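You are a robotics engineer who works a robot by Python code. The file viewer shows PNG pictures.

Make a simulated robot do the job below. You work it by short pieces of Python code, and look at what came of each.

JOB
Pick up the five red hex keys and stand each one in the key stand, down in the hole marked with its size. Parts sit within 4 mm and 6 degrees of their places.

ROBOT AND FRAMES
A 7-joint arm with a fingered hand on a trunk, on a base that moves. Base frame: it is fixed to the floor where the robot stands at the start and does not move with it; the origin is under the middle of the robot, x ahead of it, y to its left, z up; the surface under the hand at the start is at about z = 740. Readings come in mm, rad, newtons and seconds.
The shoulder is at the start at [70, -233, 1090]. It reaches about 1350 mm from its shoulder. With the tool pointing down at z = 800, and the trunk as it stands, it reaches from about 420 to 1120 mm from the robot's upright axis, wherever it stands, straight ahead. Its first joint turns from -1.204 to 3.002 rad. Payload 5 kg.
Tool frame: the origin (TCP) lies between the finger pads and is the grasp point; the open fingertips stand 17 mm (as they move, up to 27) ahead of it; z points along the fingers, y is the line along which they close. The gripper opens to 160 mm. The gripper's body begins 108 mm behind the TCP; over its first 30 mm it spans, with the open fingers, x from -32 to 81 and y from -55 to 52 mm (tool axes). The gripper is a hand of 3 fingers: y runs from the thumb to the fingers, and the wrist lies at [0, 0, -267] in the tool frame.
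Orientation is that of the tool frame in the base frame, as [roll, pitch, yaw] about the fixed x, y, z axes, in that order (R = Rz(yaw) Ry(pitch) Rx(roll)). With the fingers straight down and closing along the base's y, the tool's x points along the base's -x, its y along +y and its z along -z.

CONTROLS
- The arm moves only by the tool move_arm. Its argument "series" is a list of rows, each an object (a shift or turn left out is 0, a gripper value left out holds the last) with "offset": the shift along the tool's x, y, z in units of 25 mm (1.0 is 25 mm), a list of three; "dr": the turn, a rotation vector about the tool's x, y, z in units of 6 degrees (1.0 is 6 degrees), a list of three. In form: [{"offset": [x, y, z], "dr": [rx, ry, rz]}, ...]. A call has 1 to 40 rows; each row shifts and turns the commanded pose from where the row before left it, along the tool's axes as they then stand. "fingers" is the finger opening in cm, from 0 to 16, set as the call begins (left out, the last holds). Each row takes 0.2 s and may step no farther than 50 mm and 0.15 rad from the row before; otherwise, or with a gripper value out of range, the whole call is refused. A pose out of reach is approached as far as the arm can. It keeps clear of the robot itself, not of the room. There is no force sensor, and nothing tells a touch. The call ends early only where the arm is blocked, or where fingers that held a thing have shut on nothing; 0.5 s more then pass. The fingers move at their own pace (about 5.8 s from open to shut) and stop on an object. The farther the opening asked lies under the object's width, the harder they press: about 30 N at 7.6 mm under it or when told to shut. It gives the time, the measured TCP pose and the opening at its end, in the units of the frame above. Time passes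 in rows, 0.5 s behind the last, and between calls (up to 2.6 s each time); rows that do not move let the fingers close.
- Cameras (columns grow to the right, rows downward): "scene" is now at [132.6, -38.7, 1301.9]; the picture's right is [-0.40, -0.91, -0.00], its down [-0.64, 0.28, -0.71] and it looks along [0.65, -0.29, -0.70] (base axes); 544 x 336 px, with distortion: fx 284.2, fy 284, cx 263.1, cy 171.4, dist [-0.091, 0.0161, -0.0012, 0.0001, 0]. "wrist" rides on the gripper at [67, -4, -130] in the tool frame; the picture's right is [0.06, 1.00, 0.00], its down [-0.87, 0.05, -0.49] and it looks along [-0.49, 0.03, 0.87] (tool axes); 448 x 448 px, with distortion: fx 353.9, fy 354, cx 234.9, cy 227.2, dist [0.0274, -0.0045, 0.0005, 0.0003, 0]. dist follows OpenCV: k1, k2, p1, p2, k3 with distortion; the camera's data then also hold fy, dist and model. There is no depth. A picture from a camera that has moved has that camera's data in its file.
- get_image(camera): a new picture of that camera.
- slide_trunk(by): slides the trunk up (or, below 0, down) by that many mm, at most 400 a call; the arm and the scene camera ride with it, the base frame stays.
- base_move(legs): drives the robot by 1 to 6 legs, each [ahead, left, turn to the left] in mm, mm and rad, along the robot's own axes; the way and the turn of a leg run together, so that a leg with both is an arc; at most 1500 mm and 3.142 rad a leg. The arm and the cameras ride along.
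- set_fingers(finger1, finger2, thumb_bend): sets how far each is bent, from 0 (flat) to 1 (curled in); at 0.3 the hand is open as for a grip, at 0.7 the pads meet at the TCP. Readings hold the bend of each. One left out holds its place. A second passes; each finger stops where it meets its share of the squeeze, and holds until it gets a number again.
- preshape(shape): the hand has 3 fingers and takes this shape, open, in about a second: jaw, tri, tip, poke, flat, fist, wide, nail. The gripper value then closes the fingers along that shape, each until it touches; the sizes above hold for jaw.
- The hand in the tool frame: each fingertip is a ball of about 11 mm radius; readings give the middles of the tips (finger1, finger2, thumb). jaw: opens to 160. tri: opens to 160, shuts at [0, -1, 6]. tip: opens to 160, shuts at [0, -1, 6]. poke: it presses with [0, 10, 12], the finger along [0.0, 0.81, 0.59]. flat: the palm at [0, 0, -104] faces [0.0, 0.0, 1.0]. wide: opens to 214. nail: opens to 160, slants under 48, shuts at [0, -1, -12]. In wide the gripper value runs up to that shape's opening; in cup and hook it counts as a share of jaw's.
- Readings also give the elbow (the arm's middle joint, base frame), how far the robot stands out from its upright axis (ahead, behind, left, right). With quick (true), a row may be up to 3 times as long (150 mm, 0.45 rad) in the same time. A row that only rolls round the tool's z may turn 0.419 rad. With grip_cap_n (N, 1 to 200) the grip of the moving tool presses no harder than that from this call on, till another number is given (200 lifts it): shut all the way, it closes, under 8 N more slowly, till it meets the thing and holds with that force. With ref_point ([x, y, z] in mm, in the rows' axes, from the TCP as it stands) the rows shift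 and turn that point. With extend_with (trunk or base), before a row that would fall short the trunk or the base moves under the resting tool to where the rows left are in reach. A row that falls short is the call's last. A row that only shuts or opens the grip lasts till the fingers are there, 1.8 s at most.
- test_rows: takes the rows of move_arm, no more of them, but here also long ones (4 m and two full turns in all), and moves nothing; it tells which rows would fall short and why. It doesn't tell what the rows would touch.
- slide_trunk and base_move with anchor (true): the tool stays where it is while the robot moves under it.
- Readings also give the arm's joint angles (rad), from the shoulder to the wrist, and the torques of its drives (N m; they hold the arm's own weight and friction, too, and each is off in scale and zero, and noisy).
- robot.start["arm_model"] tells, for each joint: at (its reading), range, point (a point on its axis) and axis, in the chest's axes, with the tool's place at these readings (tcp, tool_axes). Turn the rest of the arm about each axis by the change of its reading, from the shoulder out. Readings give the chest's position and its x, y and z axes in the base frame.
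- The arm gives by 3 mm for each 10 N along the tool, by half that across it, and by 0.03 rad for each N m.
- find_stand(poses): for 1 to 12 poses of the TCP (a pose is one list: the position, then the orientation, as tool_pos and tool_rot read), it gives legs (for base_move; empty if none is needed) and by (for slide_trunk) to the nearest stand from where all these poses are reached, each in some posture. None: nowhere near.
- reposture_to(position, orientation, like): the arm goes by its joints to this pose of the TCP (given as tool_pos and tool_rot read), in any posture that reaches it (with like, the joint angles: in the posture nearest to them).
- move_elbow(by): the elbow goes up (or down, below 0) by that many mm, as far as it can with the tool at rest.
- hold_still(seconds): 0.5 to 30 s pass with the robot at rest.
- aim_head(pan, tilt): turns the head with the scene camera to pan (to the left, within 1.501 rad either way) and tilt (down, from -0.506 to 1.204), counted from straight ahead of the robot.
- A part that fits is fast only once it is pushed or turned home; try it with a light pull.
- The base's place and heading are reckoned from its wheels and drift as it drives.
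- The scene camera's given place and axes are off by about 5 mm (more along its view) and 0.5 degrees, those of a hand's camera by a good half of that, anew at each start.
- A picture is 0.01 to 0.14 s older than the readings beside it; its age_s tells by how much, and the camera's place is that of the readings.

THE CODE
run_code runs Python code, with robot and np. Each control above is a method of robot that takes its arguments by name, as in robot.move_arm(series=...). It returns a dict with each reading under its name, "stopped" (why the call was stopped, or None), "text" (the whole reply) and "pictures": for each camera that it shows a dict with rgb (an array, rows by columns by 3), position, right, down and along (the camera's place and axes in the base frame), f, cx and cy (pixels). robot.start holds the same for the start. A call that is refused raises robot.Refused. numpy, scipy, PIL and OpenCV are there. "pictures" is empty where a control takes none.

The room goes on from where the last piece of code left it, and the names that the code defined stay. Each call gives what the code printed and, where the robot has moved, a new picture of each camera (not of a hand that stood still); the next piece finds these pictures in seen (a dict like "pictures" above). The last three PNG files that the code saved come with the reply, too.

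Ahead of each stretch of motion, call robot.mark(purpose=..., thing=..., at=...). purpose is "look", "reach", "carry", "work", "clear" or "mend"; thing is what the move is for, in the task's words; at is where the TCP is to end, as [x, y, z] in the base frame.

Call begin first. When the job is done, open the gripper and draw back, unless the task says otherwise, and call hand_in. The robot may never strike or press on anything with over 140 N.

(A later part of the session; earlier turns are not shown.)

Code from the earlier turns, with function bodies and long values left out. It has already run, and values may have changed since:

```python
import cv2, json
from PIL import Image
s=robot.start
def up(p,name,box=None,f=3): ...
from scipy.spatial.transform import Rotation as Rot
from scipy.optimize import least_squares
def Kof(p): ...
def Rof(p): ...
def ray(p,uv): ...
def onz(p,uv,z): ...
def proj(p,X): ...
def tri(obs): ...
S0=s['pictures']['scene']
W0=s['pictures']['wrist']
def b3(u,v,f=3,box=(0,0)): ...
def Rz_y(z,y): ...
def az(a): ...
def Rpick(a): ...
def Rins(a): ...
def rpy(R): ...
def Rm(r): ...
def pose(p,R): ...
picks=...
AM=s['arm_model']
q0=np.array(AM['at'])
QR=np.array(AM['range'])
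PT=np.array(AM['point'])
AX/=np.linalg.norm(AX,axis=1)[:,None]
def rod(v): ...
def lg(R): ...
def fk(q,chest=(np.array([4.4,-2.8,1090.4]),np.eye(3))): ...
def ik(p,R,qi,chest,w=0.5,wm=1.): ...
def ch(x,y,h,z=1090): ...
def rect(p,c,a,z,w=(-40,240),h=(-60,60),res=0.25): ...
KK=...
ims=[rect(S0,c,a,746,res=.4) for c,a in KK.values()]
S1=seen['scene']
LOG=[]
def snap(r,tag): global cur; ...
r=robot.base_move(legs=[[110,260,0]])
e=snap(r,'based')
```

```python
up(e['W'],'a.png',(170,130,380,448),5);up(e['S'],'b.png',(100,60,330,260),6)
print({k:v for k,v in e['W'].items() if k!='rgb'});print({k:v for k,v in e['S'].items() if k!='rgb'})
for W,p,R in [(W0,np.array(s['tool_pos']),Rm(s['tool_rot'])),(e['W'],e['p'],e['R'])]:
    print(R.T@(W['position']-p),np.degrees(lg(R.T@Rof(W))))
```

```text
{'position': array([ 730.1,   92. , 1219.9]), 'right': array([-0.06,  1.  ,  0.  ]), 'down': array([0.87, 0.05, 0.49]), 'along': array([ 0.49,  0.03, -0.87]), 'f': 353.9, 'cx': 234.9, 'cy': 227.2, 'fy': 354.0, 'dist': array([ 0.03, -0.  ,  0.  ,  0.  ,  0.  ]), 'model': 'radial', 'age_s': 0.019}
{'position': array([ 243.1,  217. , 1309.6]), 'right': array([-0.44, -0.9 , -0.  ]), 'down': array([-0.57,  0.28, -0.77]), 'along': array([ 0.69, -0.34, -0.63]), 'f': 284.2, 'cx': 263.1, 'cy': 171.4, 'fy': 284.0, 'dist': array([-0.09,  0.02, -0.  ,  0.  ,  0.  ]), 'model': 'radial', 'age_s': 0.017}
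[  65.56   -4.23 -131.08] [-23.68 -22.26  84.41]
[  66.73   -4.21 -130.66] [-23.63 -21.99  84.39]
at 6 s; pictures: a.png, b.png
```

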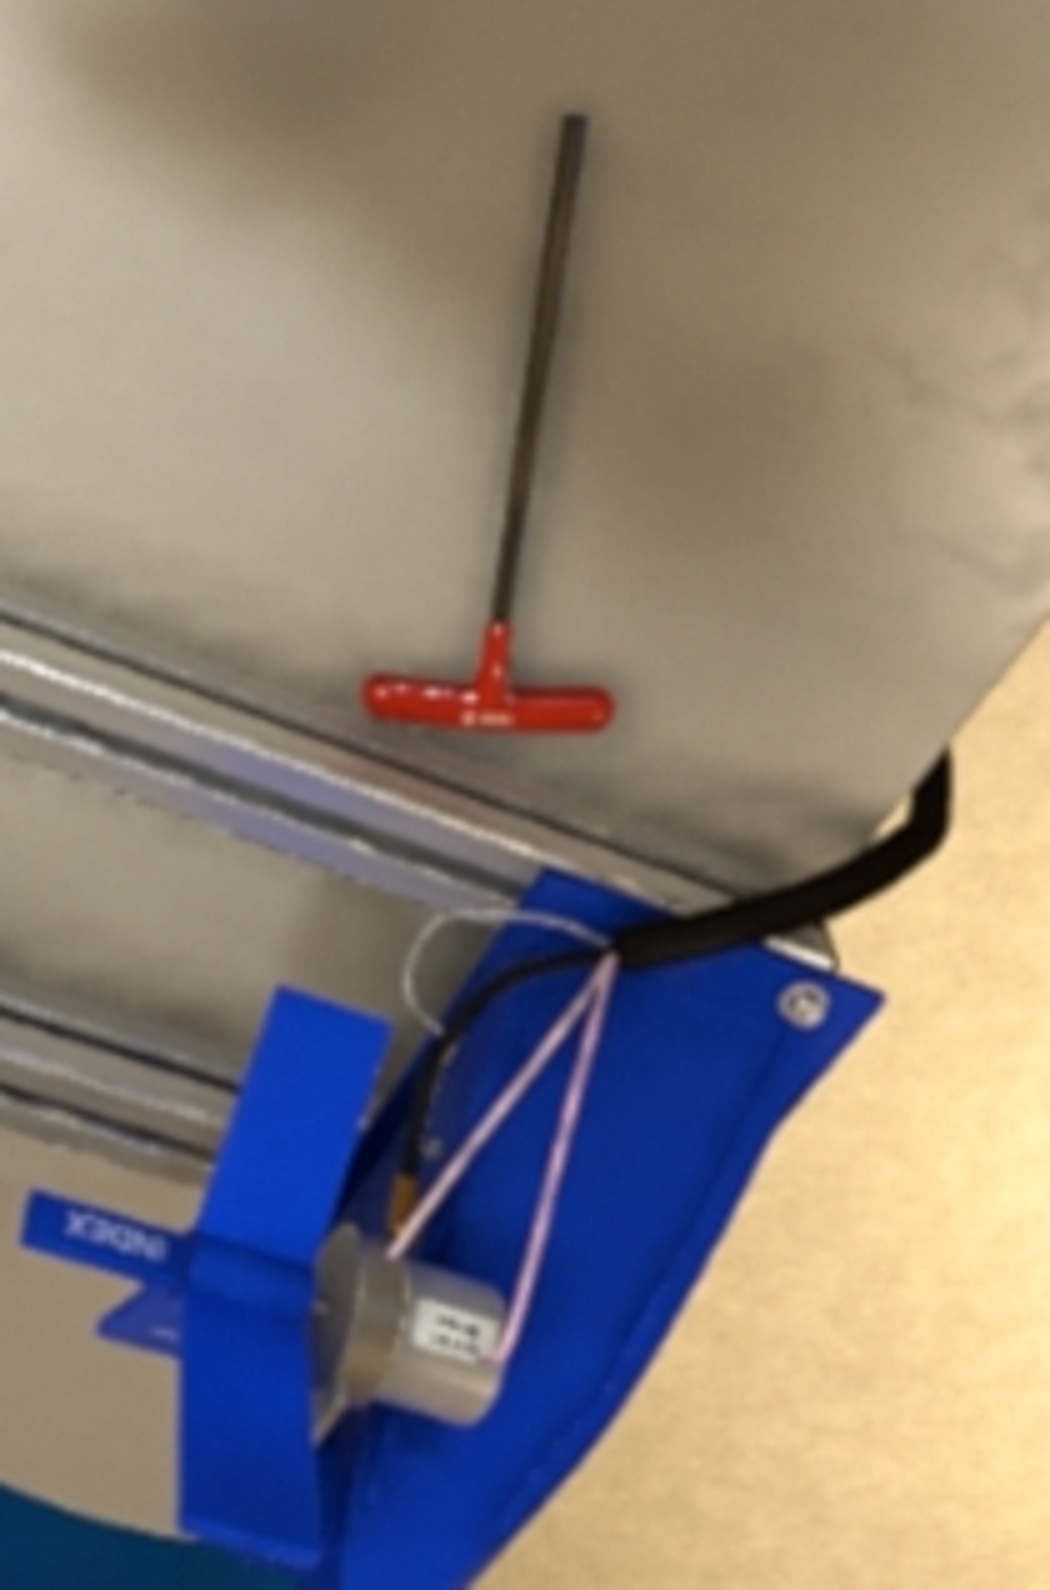

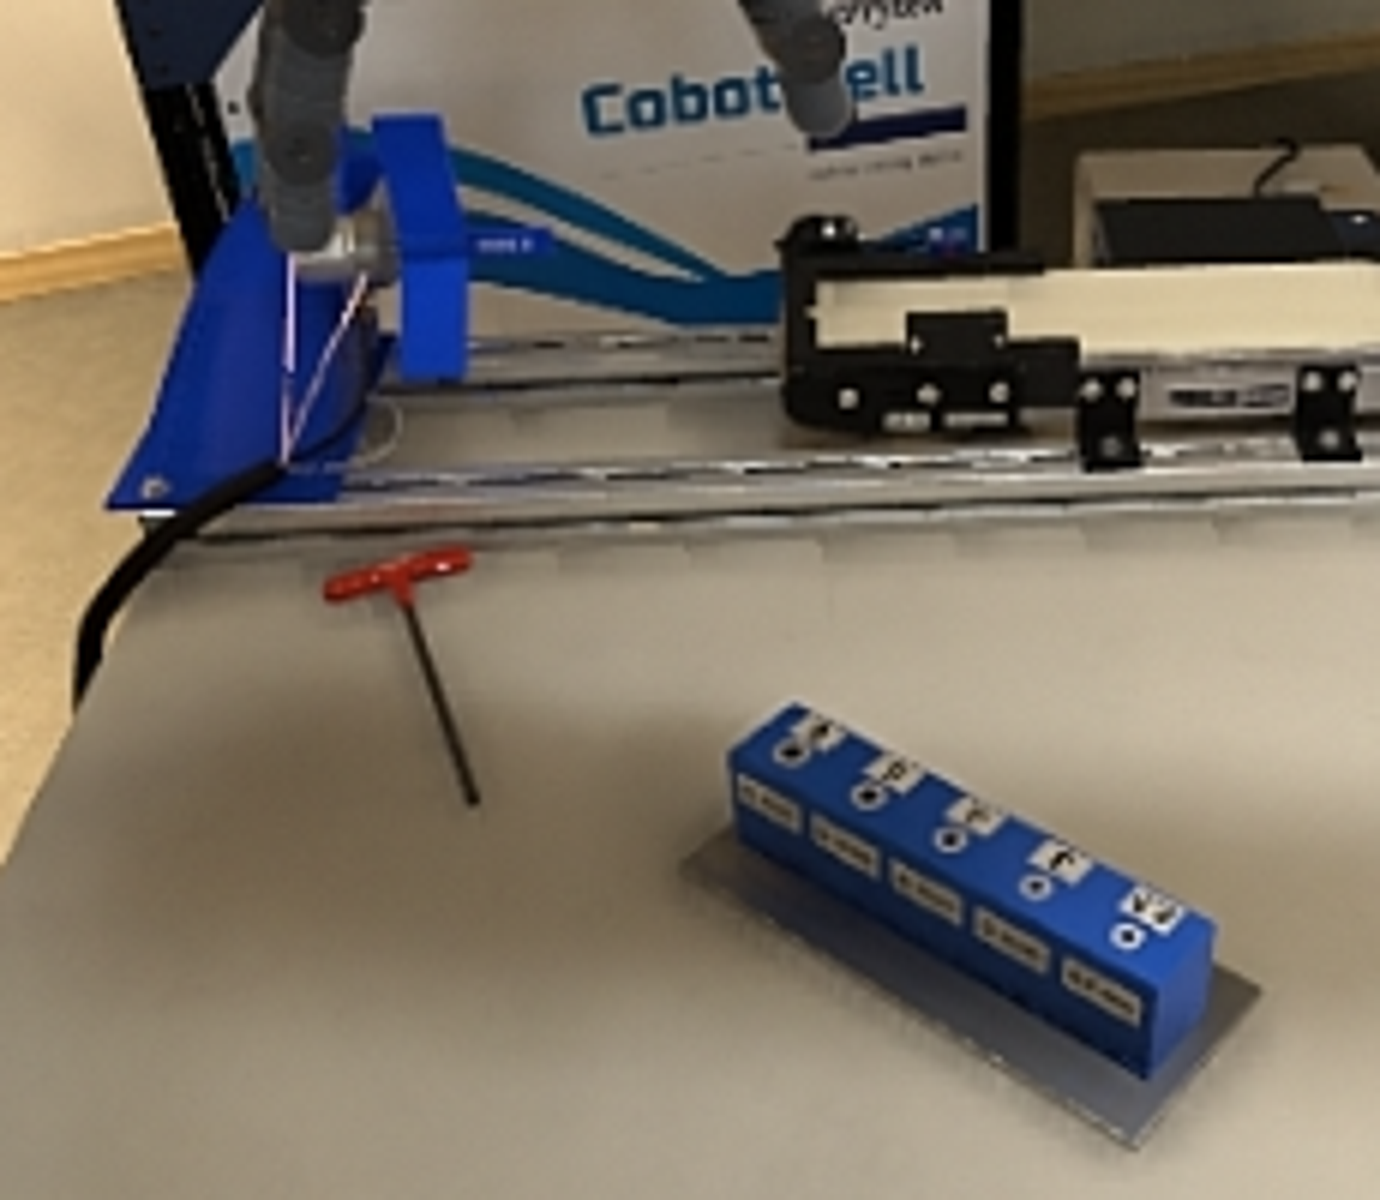

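```python
np.set_printoptions(precision=4,suppress=True,linewidth=170)
W=e['W'];S=e['S'];print(W['right'],W['down'],W['along'])
wa=lambda u,v:b3(u,v,5,(170,130));sb=lambda u,v:b3(u,v,6,(100,60))
for n,a,b in [('tip',(575,115),(474,804)),('stem',(499,622),(408,603)),('hc',(488,706),(398,570)),('bluecorner',(884,995),(107,506)),('bc2',(541,869),(337,500)),('idx1',(278,986),(467,376)),('idx2',(390,1022),(402,379)),('idxtop',(180,1530),(443,114)),('screw',(803,1003),(152,487))]:
    print(n,*tri([(W,wa(*a)),(S,sb(*b))]),onz(W,wa(*a),747))
print(tri([(W,(186,73)),(S,sb(793,750))]),tri([(W,(186,73)),(W0,b3(1185,542))]))
print(tri([(W,wa(499,622)),(W0,b3(1222,942))]))
for uv in [(0,585),(400,745),(700,872)]: print(onz(W,wa(*uv),741))
up(W,'a.png',(235,245,305,290),16)
```

```text
[-0.0551  0.9984  0.0009] [0.8713 0.0476 0.4884] [ 0.4876  0.0277 -0.8726]
tip [875.1963 172.3376 747.1793] [4.03, 4.03] [873.8932 168.4463 747.    ]
stem [1036.2192  168.0682  756.9698] [5.05, 5.05] [1040.3412  164.7713  747.    ]
hc [1067.5626  167.3121  758.4641] [4.77, 4.77] [1073.4156  164.5314  747.    ]
bluecorner [1160.9194  307.896   785.7488] [6.0, 6.0] [1193.5518  320.4203  747.    ]
bc2 [1113.6301  187.2328  783.0919] [5.17, 5.17] [1141.7158  189.7804  747.    ]
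idx1 [1106.689   103.3004  844.9065] [4.65, 4.65] [1201.7609  100.8328  747.    ]
idx2 [1120.3283  136.6707  844.3104] [4.81, 4.81] [1217.3867  142.6537  747.    ]
idxtop [1148.6268   84.0597  976.1184] [3.69, 3.69] [1534.5031   70.6631  747.    ]
screw [1163.8097  281.2087  788.634 ] [6.8, 6.8] [1199.2392  291.966   747.    ]
(array([774.4731,  44.941 , 813.6656]), [1.78, 1.78]) (array([774.8622,  42.4968, 808.716 ]), [0.25, 0.25])
(array([1040.8405,  164.0545,  748.8627]), [1.54, 1.54])
[1038.8524    4.9628  741.    ]
[1095.5114  137.4229  741.    ]
[1145.11    246.9774  741.    ]
at 6 s; pictures: a.png
```

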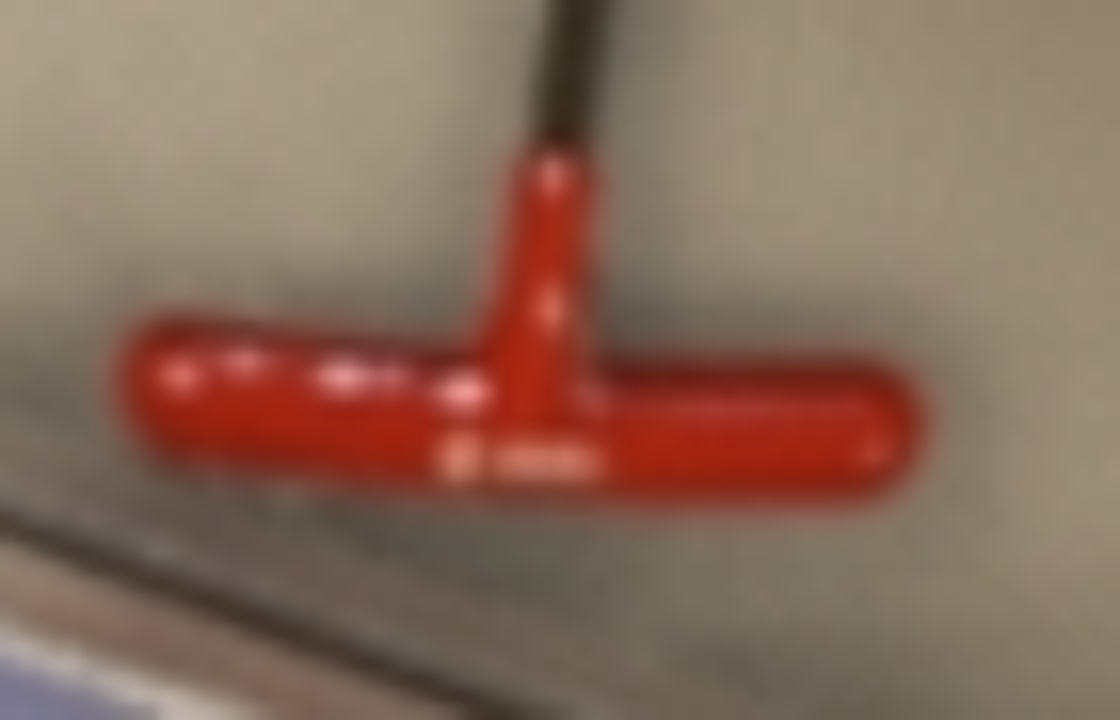

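```python
np.set_printoptions(precision=2,suppress=True,linewidth=170)
from scipy.interpolate import PchipInterpolator, CubicSpline
from scipy.spatial.transform import Slerp, RotationSpline
def here(): return np.array(cur['tool_pos']),Rm(cur['tool_rot'])
def plan(wps,v=38,w=0.135,start=None,nmin=1):
    p0,R0=start or here()
    P=np.array([p0]+[x[0] for x in wps],float);Rs=[R0]+[x[1] for x in wps]
    d=[max(np.hypot(np.linalg.norm(P[i+1]-P[i])/v,np.linalg.norm(lg(Rs[i].T@Rs[i+1]))/w),1e-3) for i in range(len(wps))]
    t=np.r_[0,np.cumsum(d)];fp=PchipInterpolator(t,P);RR=Rot.from_matrix(np.array(Rs))
    fr=Slerp(t,RR)
    tt=np.linspace(0,t[-1],600);pp=fp(tt);rr=fr(tt)
    c=np.r_[0,np.cumsum(np.maximum(np.linalg.norm(np.diff(pp,axis=0),axis=1)/v,(rr[:-1].inv()*rr[1:]).magnitude()/w)+1e-9)]
    n=nmin
    while True:
        i=np.arange(n);sp=np.minimum(1,np.minimum(i+1,n-i)/3.)
        if sp.sum()>=c[-1]:break
        n+=1
    ts=np.clip(np.interp(np.cumsum(sp)/sp.sum()*c[-1],c,tt),0,t[-1])
    poses=[(p0,R0)]+[(fp(x),fr(x).as_matrix()) for x in ts]
    rows=[{'offset':[float(x) for x in a[1].T@(b[0]-a[0])/25],'dr':[float(x) for x in np.degrees(lg(a[1].T@b[1]))/6]} for a,b in zip(poses,poses[1:])]
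    return rows,poses
def go(wps,tag,v=38,w=0.135,nmin=1,hold=0,**kw):
    rows,_=plan(wps,v,w,nmin=nmin);rows+=[{'offset':[0,0,0]}]*hold
    assert len(rows)<=40,len(rows)
    t=robot.test_rows(series=rows)['text']
    assert t.startswith('every row'),t
    return snap(robot.move_arm(series=rows,**kw),tag)
robot.mark(purpose='reach',thing='6 mm red hex key (shaft, to slide it clear of the rail)',at=[1000,166,745])
cur=robot.preshape(shape='nail');print(cur['fingertips'])
e=go([([985,164,900],Rpick(89)),([1000,166,800],Rpick(89))],'A_hover',v=17,fingers=2.0)
up(e['W'],'a.png',f=3);up(e['S'],'b.png',(100,60,330,260),6)
```

```text
[[15.1, 90.6, 6.4], [-15.0, 90.4, 6.0], [-0.4, -92.6, 5.1]]
1 A_hover stopped None t 13.0 pos [999.3, 169.5, 802.1] rot [-3.14, 0.0, 3.124] w 19.8 
 tips [[14.5, 19.4, -11.8], [-14.8, 20.3, -12.3], [0.5, -22.3, -12.7]] [0.7, 0.7, 0.56] 
 q [2.002, 0.281, -2.194, 1.429, -1.138, 0.471, 1.131] tau [47.97, -2.8, 16.4, -11.16, -0.46, 0.23, 0.23] 
 elbow [682.3, -102.3, 1299.4] chest [114.0, 256.5, 1089.4]
at 13 s; pictures: scene, wrist, a.png, b.png
```

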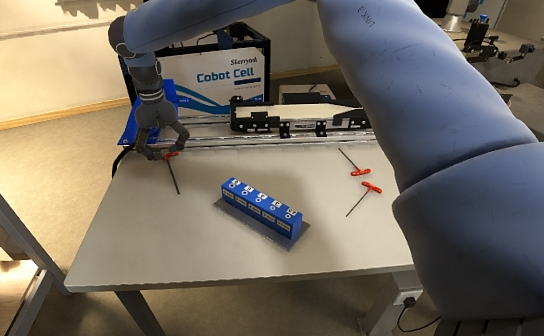

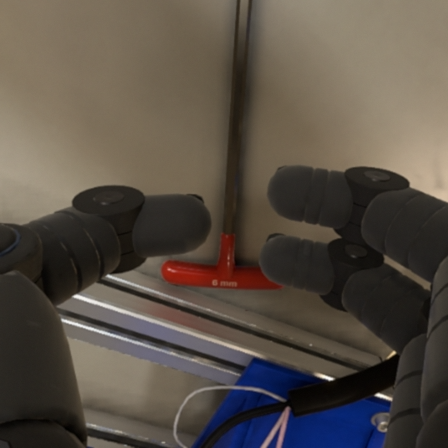

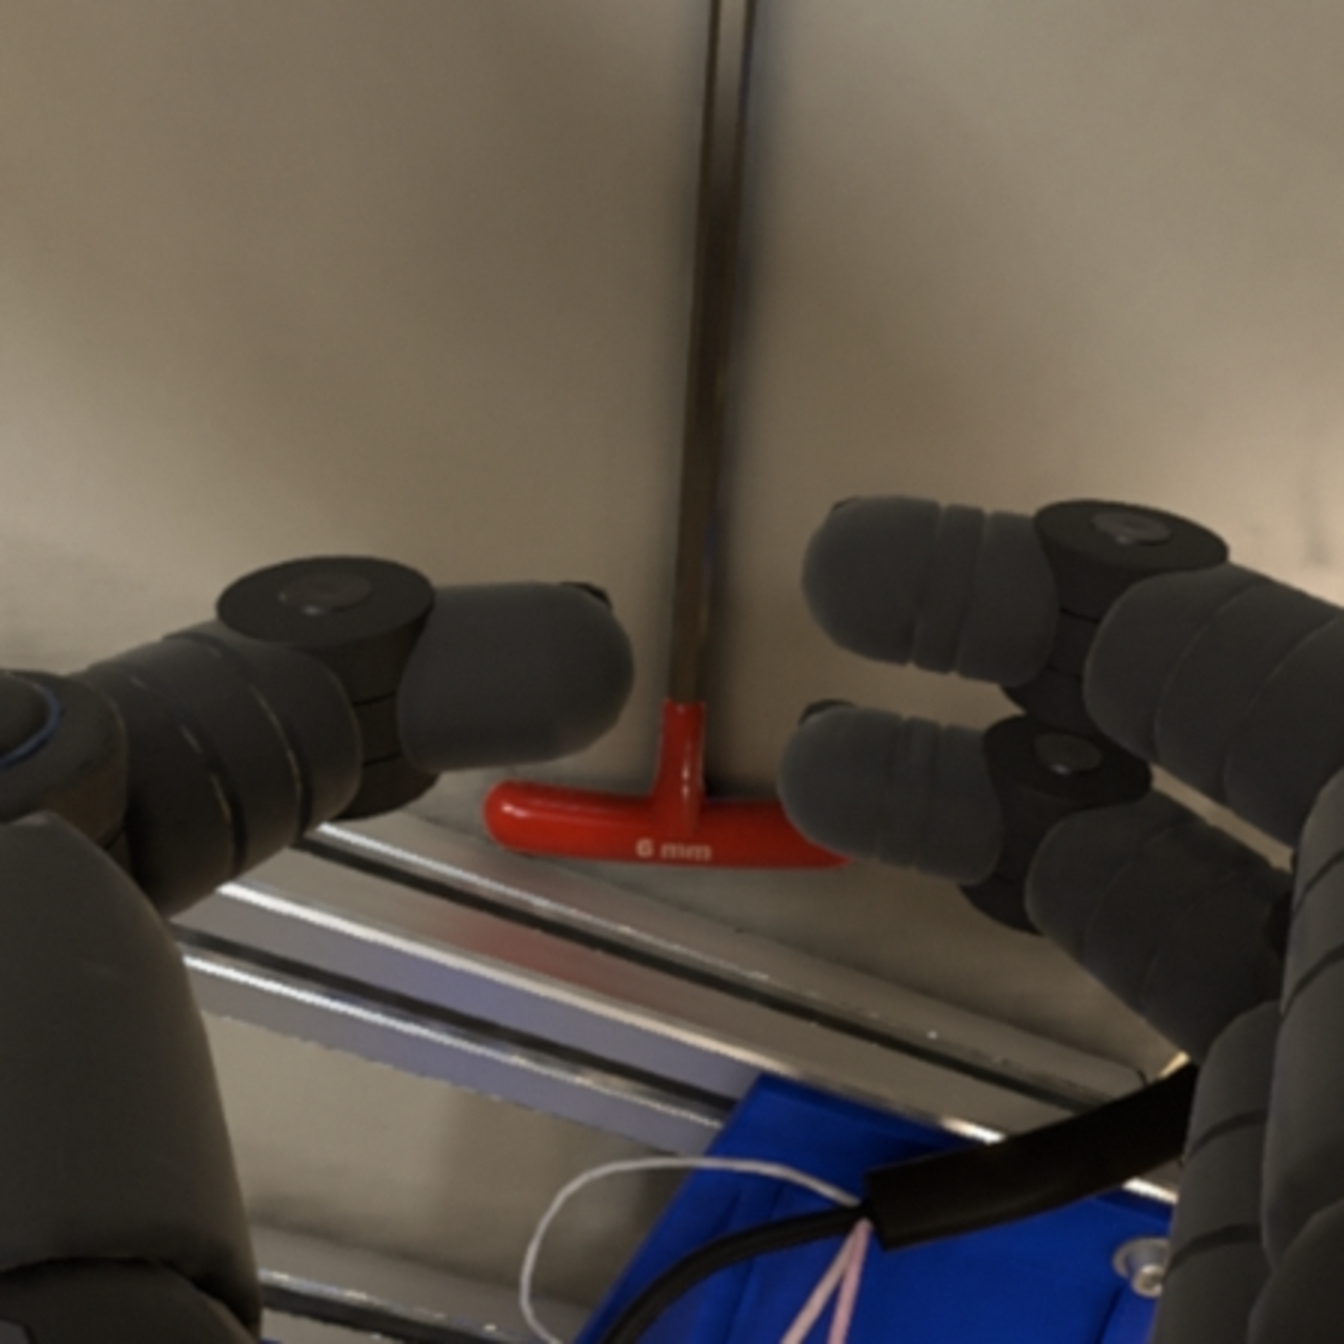

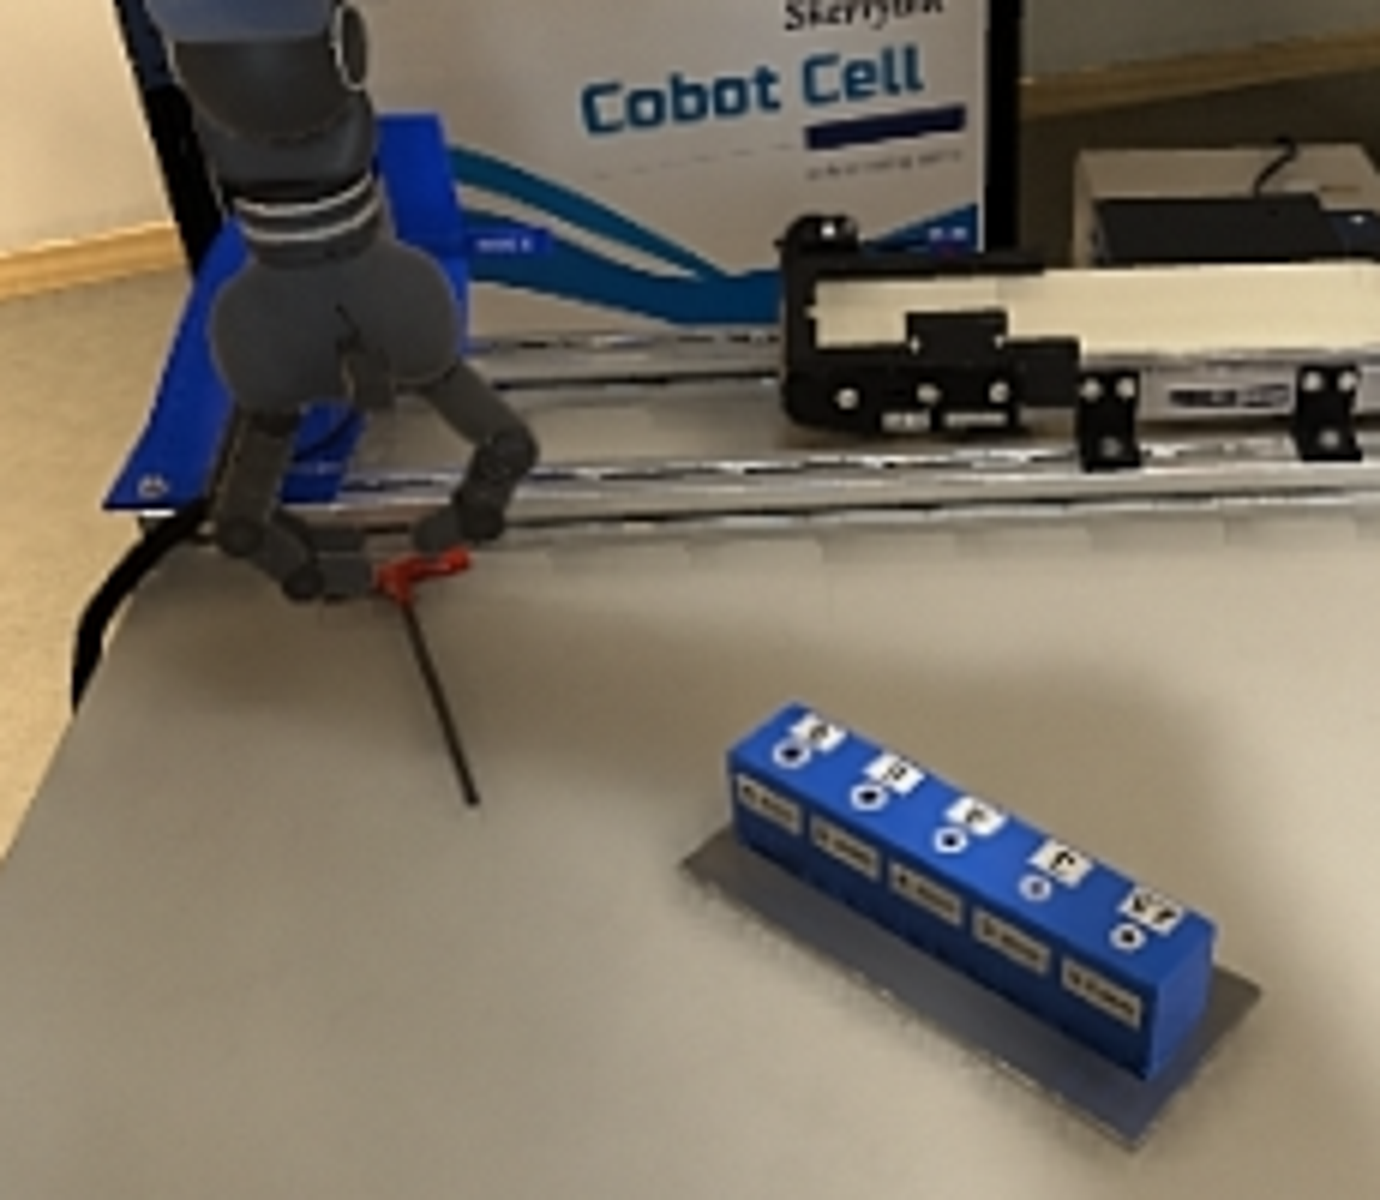

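```python
W1=LOG[1]['W'];Wb=LOG[0]['W']
print(e['R'].T@(W1['position']-e['p']),np.degrees(lg(e['R'].T@Rof(W1))))
for n,a,b in [('stem',(499,622),(685,702)),('6',(472,717),(645,849)),('bc2',(541,869),(761,1075)),('screw',(803,1003),(1152,1275)),('hend',(384,697),(518,815))]:
    print(n,*tri([(Wb,wa(*a)),(W1,b3(*b))]))
for uv,z in [((733,0),746),((710,350),746.5),((685,700),747)]: print(onz(W1,b3(*uv),z))
print('rail foot',onz(W1,b3(420,812),741),onz(W1,b3(1140,1070),741))
def toolcam(e):
    W=dict(e['W']);W['position']=e['R'].T@(W['position']-e['p'])
    for k in('right','down','along'):W[k]=e['R'].T@W[k]
    return W
def circ(W,c,r,n=60):
    c=np.array(c,float);d=c-W['position'];D=np.linalg.norm(d);d/=D;a=np.cross(d,[0.3,1,0.1]);a/=np.linalg.norm(a);b=np.cross(d,a);t=np.linspace(0,2*np.pi,n)
    return proj(W,c+r/np.sqrt(1-(r/D)**2)*(np.outer(np.cos(t),a)+np.outer(np.sin(t),b)))
def over(p,name,pts,box=None,f=3,r=1):
    box=box or (0,0,p['rgb'].shape[1],p['rgb'].shape[0]);im=np.array(Image.fromarray(p['rgb']).crop(box).resize(((box[2]-box[0])*f,(box[3]-box[1])*f),Image.BICUBIC))
    for u,v in pts: cv2.circle(im,(int(round((u-box[0]+.5)*f-.5)),int(round((v-box[1]+.5)*f-.5))),r,(0,255,0),-1)
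    Image.fromarray(im).save(name)
T=toolcam(e)
over(T,'a.png',np.vstack([circ(T,c,11) for c in e['r']['fingertips']]),(100,140,400,320),5)
```

```text
[  65.85   -3.77 -130.99] [-23.5  -22.1   84.33]
stem [1053.78  167.69  727.22] [0.42, 0.42]
6 [1078.65  159.88  747.88] [0.95, 0.95]
bc2 [1121.62  186.21  771.06] [1.44, 1.44]
screw [1151.9   272.04  794.57] [0.24, 0.24]
hend [1078.43  130.9   738.42] [0.45, 0.45]
[922.96 170.26 746.  ]
[972.96 169.26 746.5 ]
[1042.15  167.48  747.  ]
rail foot [1077.21  109.66  741.  ] [1150.54  288.79  741.  ]
at 13 s; pictures: a.png
```

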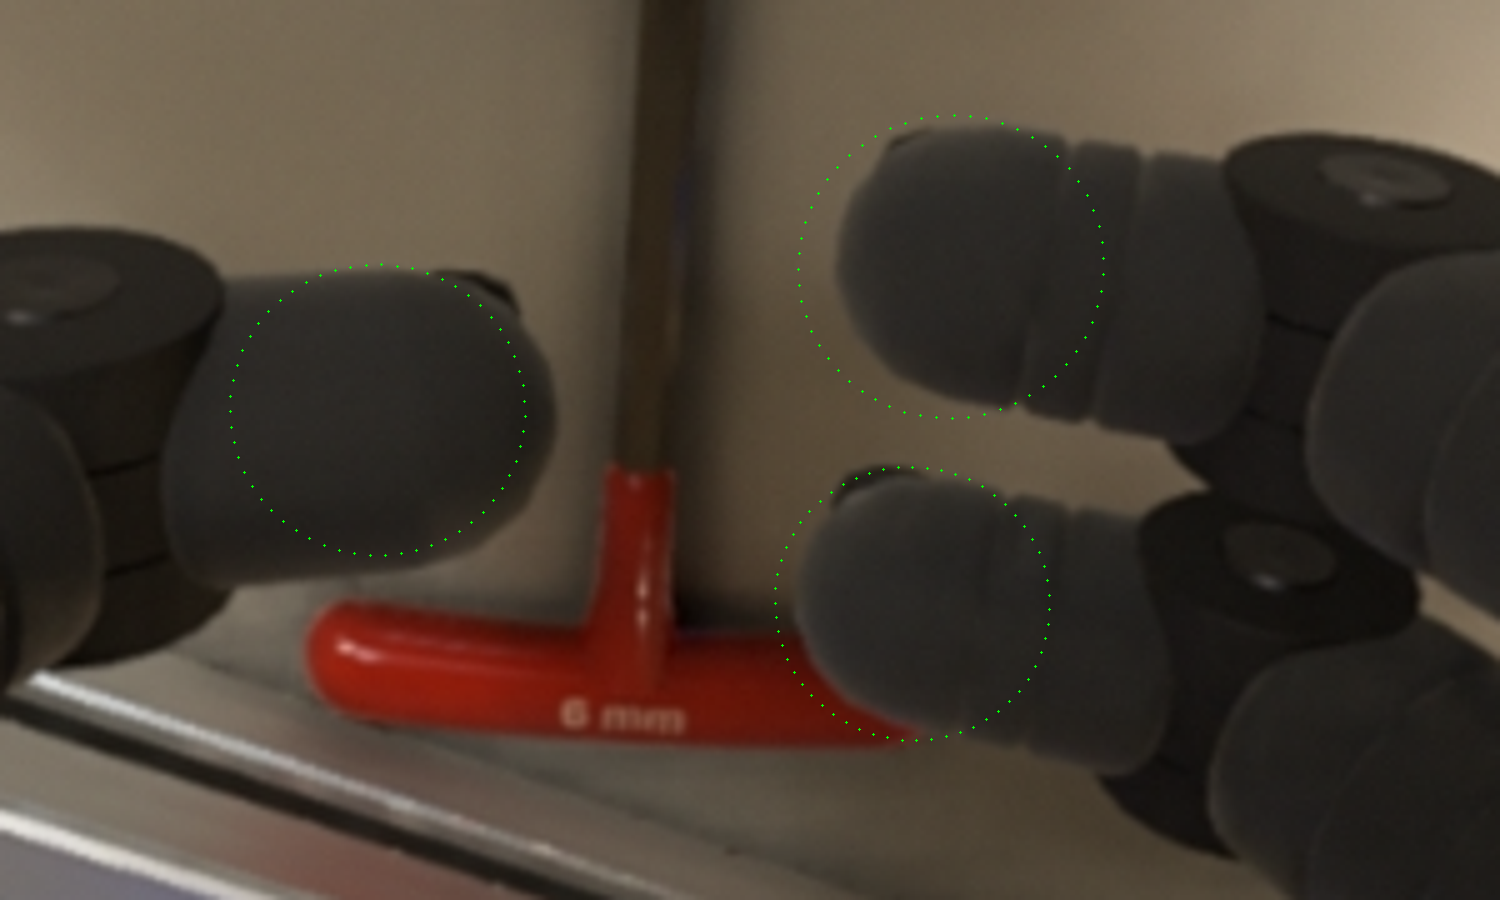

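```python
e=go([([1000,167.4,746],Rpick(88.7))],'A_low',v=20)
up(e['W'],'a.png',f=3)
```

```text
2 A_low stopped None t 14.3 pos [999.4, 166.9, 745.4] rot [3.135, -0.001, 3.119] w 19.8 
 tips [[14.5, 19.4, -11.8], [-14.8, 20.3, -12.3], [0.5, -22.3, -12.7]] [0.7, 0.7, 0.56] 
 q [1.943, 0.284, -2.211, 1.431, -1.082, 0.421, 1.155] tau [48.76, -2.66, 17.42, -10.07, -0.26, 0.17, 0.25] 
 elbow [692.9, -105.4, 1269.0] chest [114.2, 256.3, 1089.1]
at 14 s; pictures: scene, wrist, a.png
```

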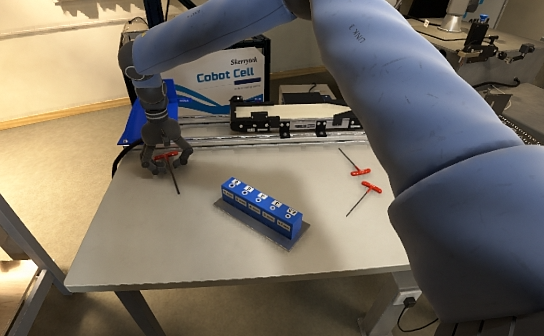

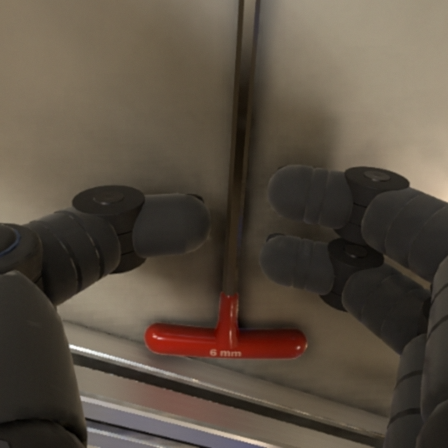

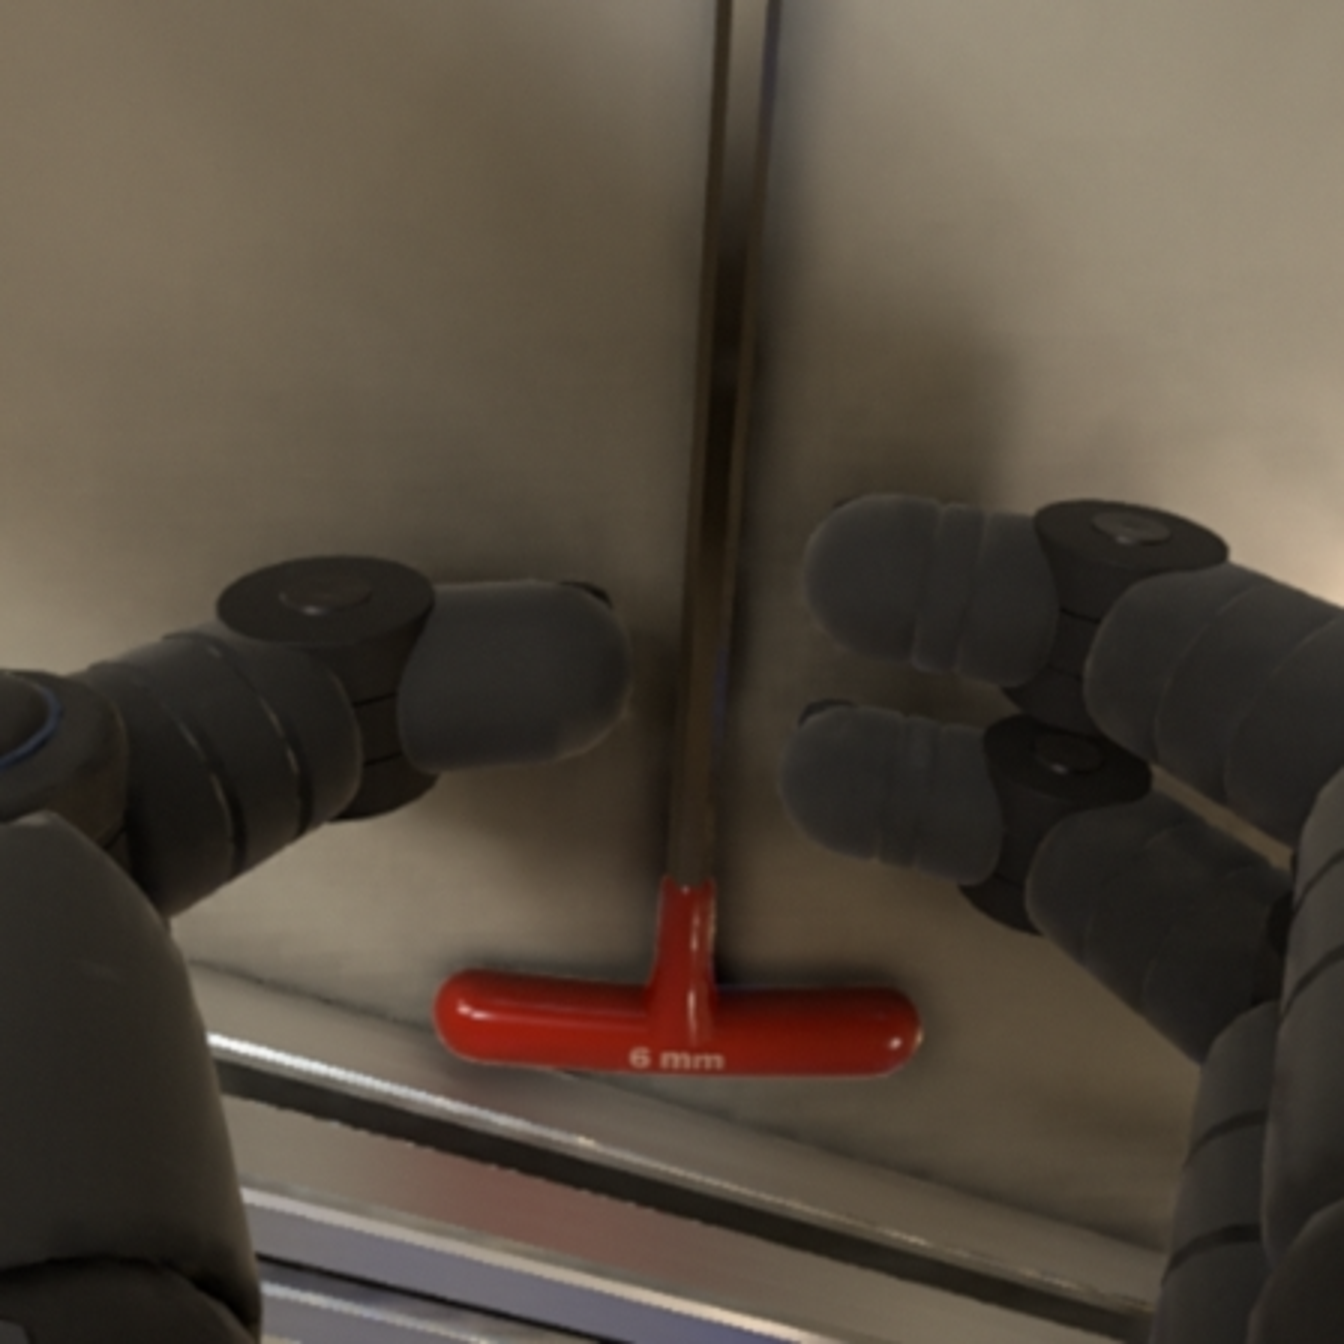

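```python
W2=LOG[2]['W'];print(W1['position'],W2['position'])
print(e['R'].T@(W2['position']-e['p']),np.degrees(lg(e['R'].T@Rof(W2))))
for n,a,b,c in [('stem',(689,884),(685,704),(499,622)),('6',(640,1057),(645,849),(472,717)),('hend',(478,1014),(518,815),(384,697))]:
    print(n,*tri([(W2,b3(*a)),(W1,b3(*b))]),*tri([(W2,b3(*a)),(W1,b3(*b)),(Wb,wa(*c))]))
Image.fromarray(np.vstack([W1['rgb'][150:300,130:350],W2['rgb'][150:300,130:350]])).point(lambda x:min(255,2*x)).resize((1100,1500),Image.BICUBIC).save('a.png')
```

```text
[933.4 167.1 933.1] [933.5 165.4 876.5]
[  65.98   -2.12 -131.05] [-23.62 -22.27  84.51]
stem [1043.39  167.59  746.49] [0.07, 0.07] [1046.15  167.03  741.16] [1.51, 0.6, 2.05]
6 [1077.66  160.29  750.64] [0.11, 0.11] [1076.29  159.95  751.3 ] [0.63, 0.72, 1.3]
hend [1073.59  132.37  745.66] [0.14, 0.14] [1076.27  131.29  742.05] [0.94, 0.26, 1.08]
at 14 s; pictures: a.png
```

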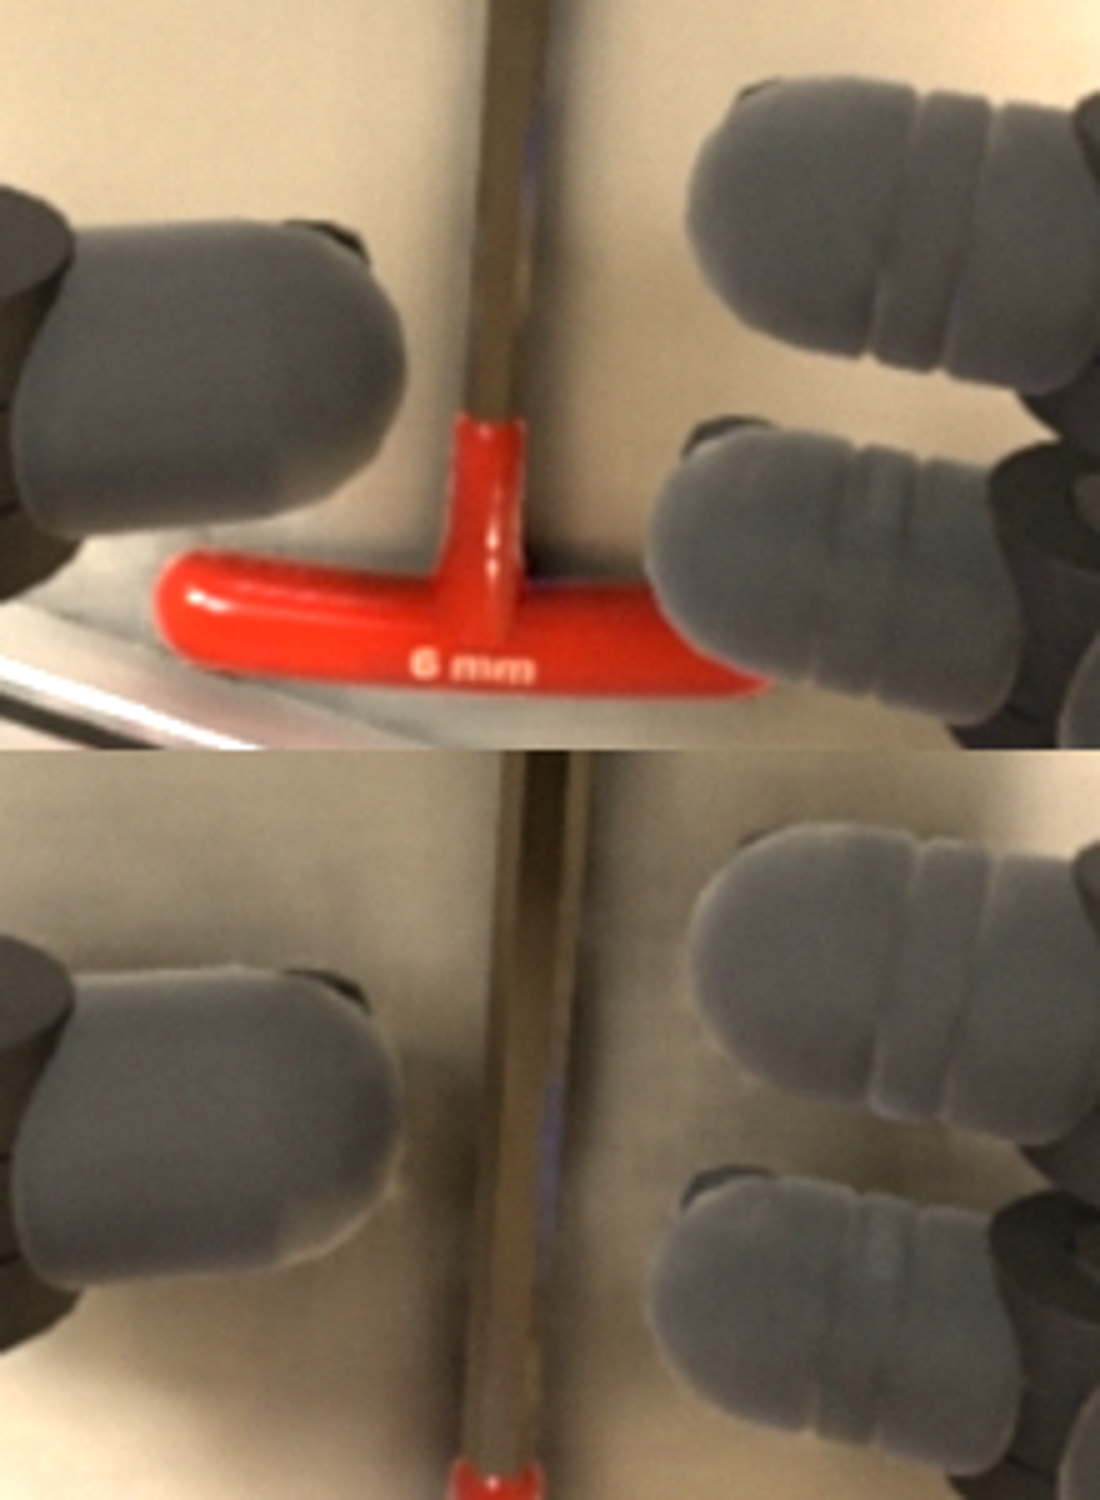

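```python
def rel(d,tag,n=1,dr=(0,0,0),hold=0,**kw):
    R=Rm(cur['tool_rot']);o=R.T@np.array(d,float)/25/n;w=R.T@np.array(dr,float)/6/n
    rows=[{'offset':[float(x) for x in o],'dr':[float(x) for x in w]}]*n+[{'offset':[0,0,0]}]*hold
    e=snap(robot.move_arm(series=rows,**kw),tag);e['d']=np.array(d,float);print(' cam',e['W']['position'],e['R'].T@(e['W']['position']-e['p']));return e
e=rel([0,0.3,-7.5],'A_touch',n=2)
```

```text
3 A_touch stopped None t 15.1 pos [999.0, 167.3, 739.0] rot [3.135, 0.0, 3.119] w 19.8 
 tips [[14.5, 19.4, -11.8], [-14.8, 20.3, -12.3], [0.5, -22.3, -12.7]] [0.7, 0.7, 0.56] 
 q [1.934, 0.286, -2.211, 1.433, -1.079, 0.41, 1.155] tau [48.67, -2.45, 17.92, -9.31, -0.29, 0.16, 0.3] 
 elbow [692.4, -110.0, 1263.5] chest [114.1, 256.4, 1089.1]
 cam [932.7 164.8 869.1] [  66.23   -3.14 -130.12]
at 15 s; pictures: scene, wrist
```

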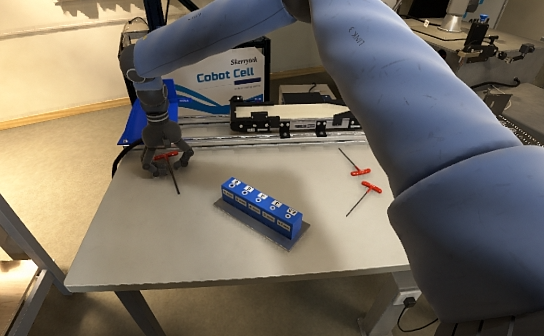

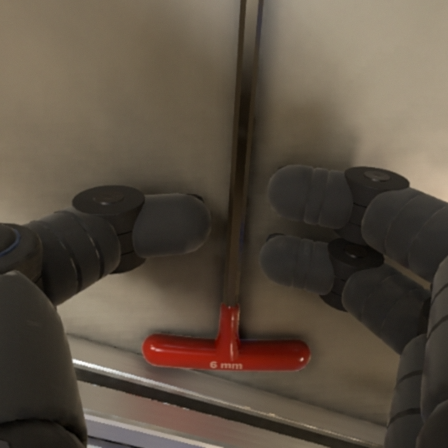

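```python
W3=e['W']
def pair(ims,box,name='a.png',f=5,g=1.8,axis=0):
    a=np.concatenate([(i['rgb'] if isinstance(i,dict) else i)[box[1]:box[3],box[0]:box[2]] for i in ims],axis)
    Image.fromarray(a).point(lambda x:min(255,int(g*x))).resize((a.shape[1]*f,a.shape[0]*f),Image.BICUBIC).save(name)
pair([W2,W3],(130,150,350,300))
def redmask(im):
    a=im.astype(float);return (a[...,0]-a[...,1])/(a[...,0]+a[...,1]+20)
def redc(im):
    m=np.clip((redmask(im)-.2)/.2,0,1);v,u=np.indices(m.shape);return ((m*u).sum()/m.sum(),(m*v).sum()/m.sum())
print([redc(w['rgb']) for w in (W2,W3)],[onz(w,redc(w['rgb']),745) for w in (Wb,W2,W3)])
```

```text
[(np.float64(224.94081420115626), np.float64(338.1690362324355)), (np.float64(225.4622742930356), np.float64(349.7618163386617))] [array([1072.02,  165.08,  745.  ]), array([1073.76,  166.27,  745.  ]), array([1073.41,  166.4 ,  745.  ])]
at 15 s; pictures: a.png
```

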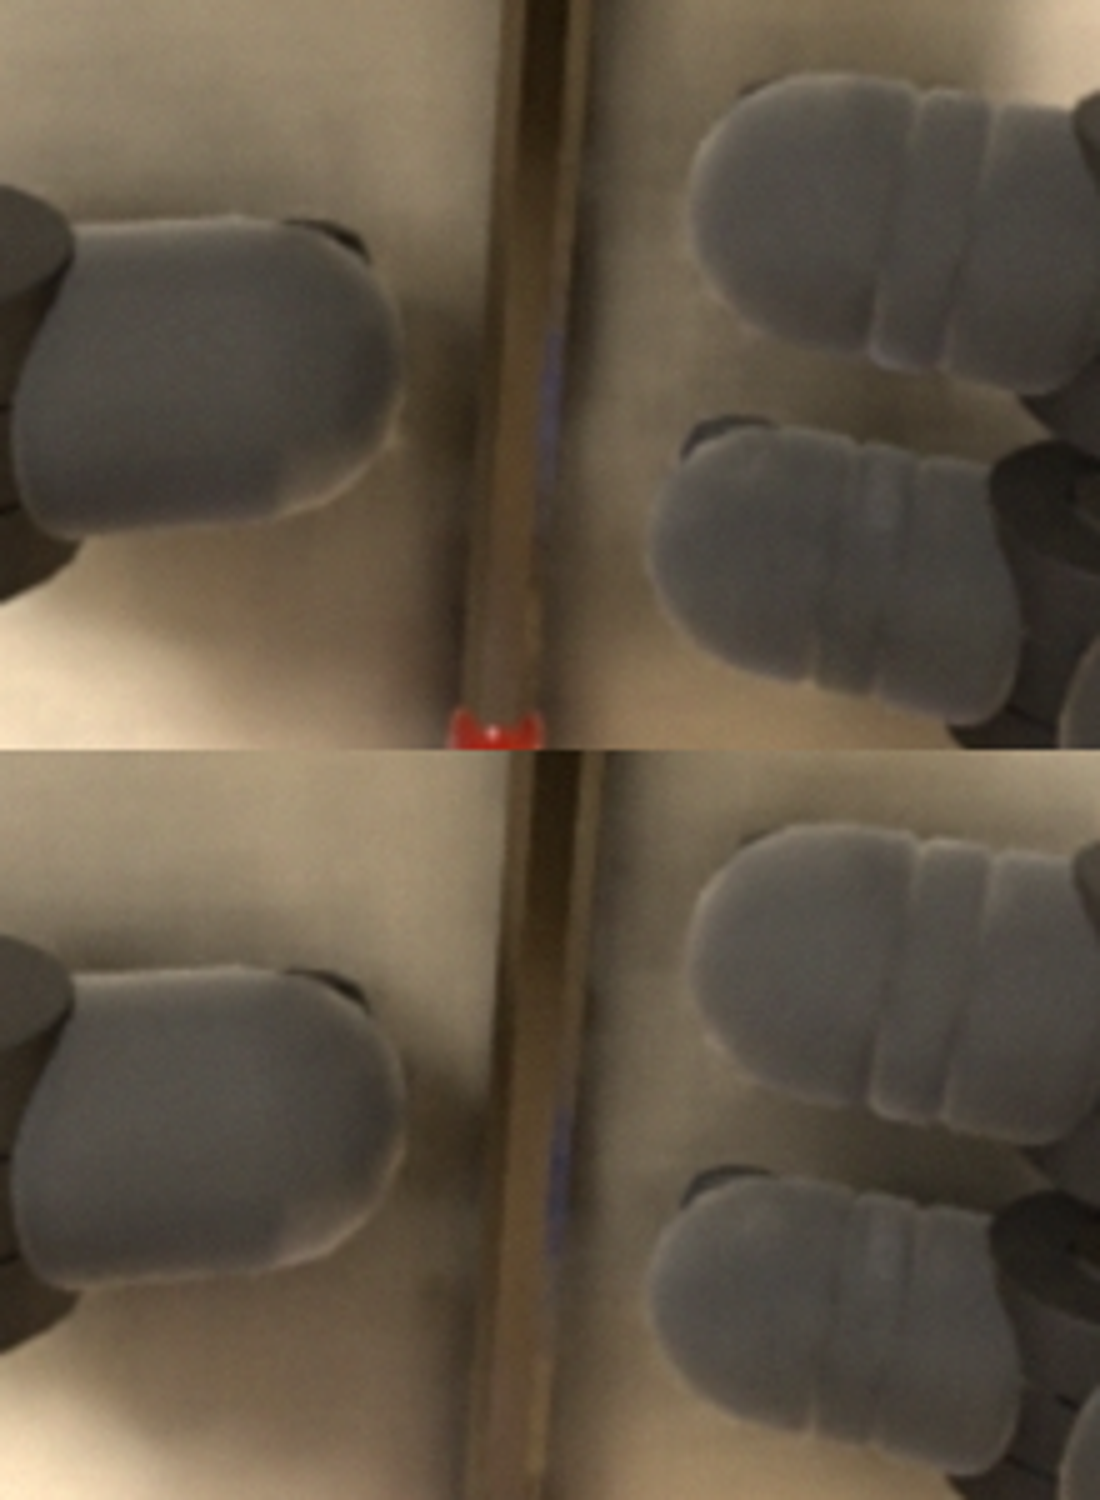

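```python
e=rel([0,0,-2.5],'A_touch2',n=1)
pair([W3,e['W']],(130,150,350,300));print(redc(e['W']['rgb']))
```

```text
4 A_touch2 stopped None t 15.6 pos [999.8, 167.7, 738.9] rot [3.135, 0.0, 3.119] w 20.2 
 tips [[14.5, 19.4, -11.8], [-14.8, 20.3, -12.3], [0.0, -21.3, -13.9]] [0.7, 0.7, 0.56] 
 q [1.932, 0.286, -2.211, 1.431, -1.079, 0.408, 1.155] tau [45.25, -2.81, 15.69, -9.21, -0.48, 0.35, 0.23] 
 elbow [696.8, -107.8, 1261.8] chest [113.8, 256.5, 1089.2]
 cam [933.8 162.9 869.4] [  65.87   -5.43 -130.54]
(np.float64(225.78545677757646), np.float64(350.19683216629716))
at 16 s; pictures: scene, wrist, a.png
```

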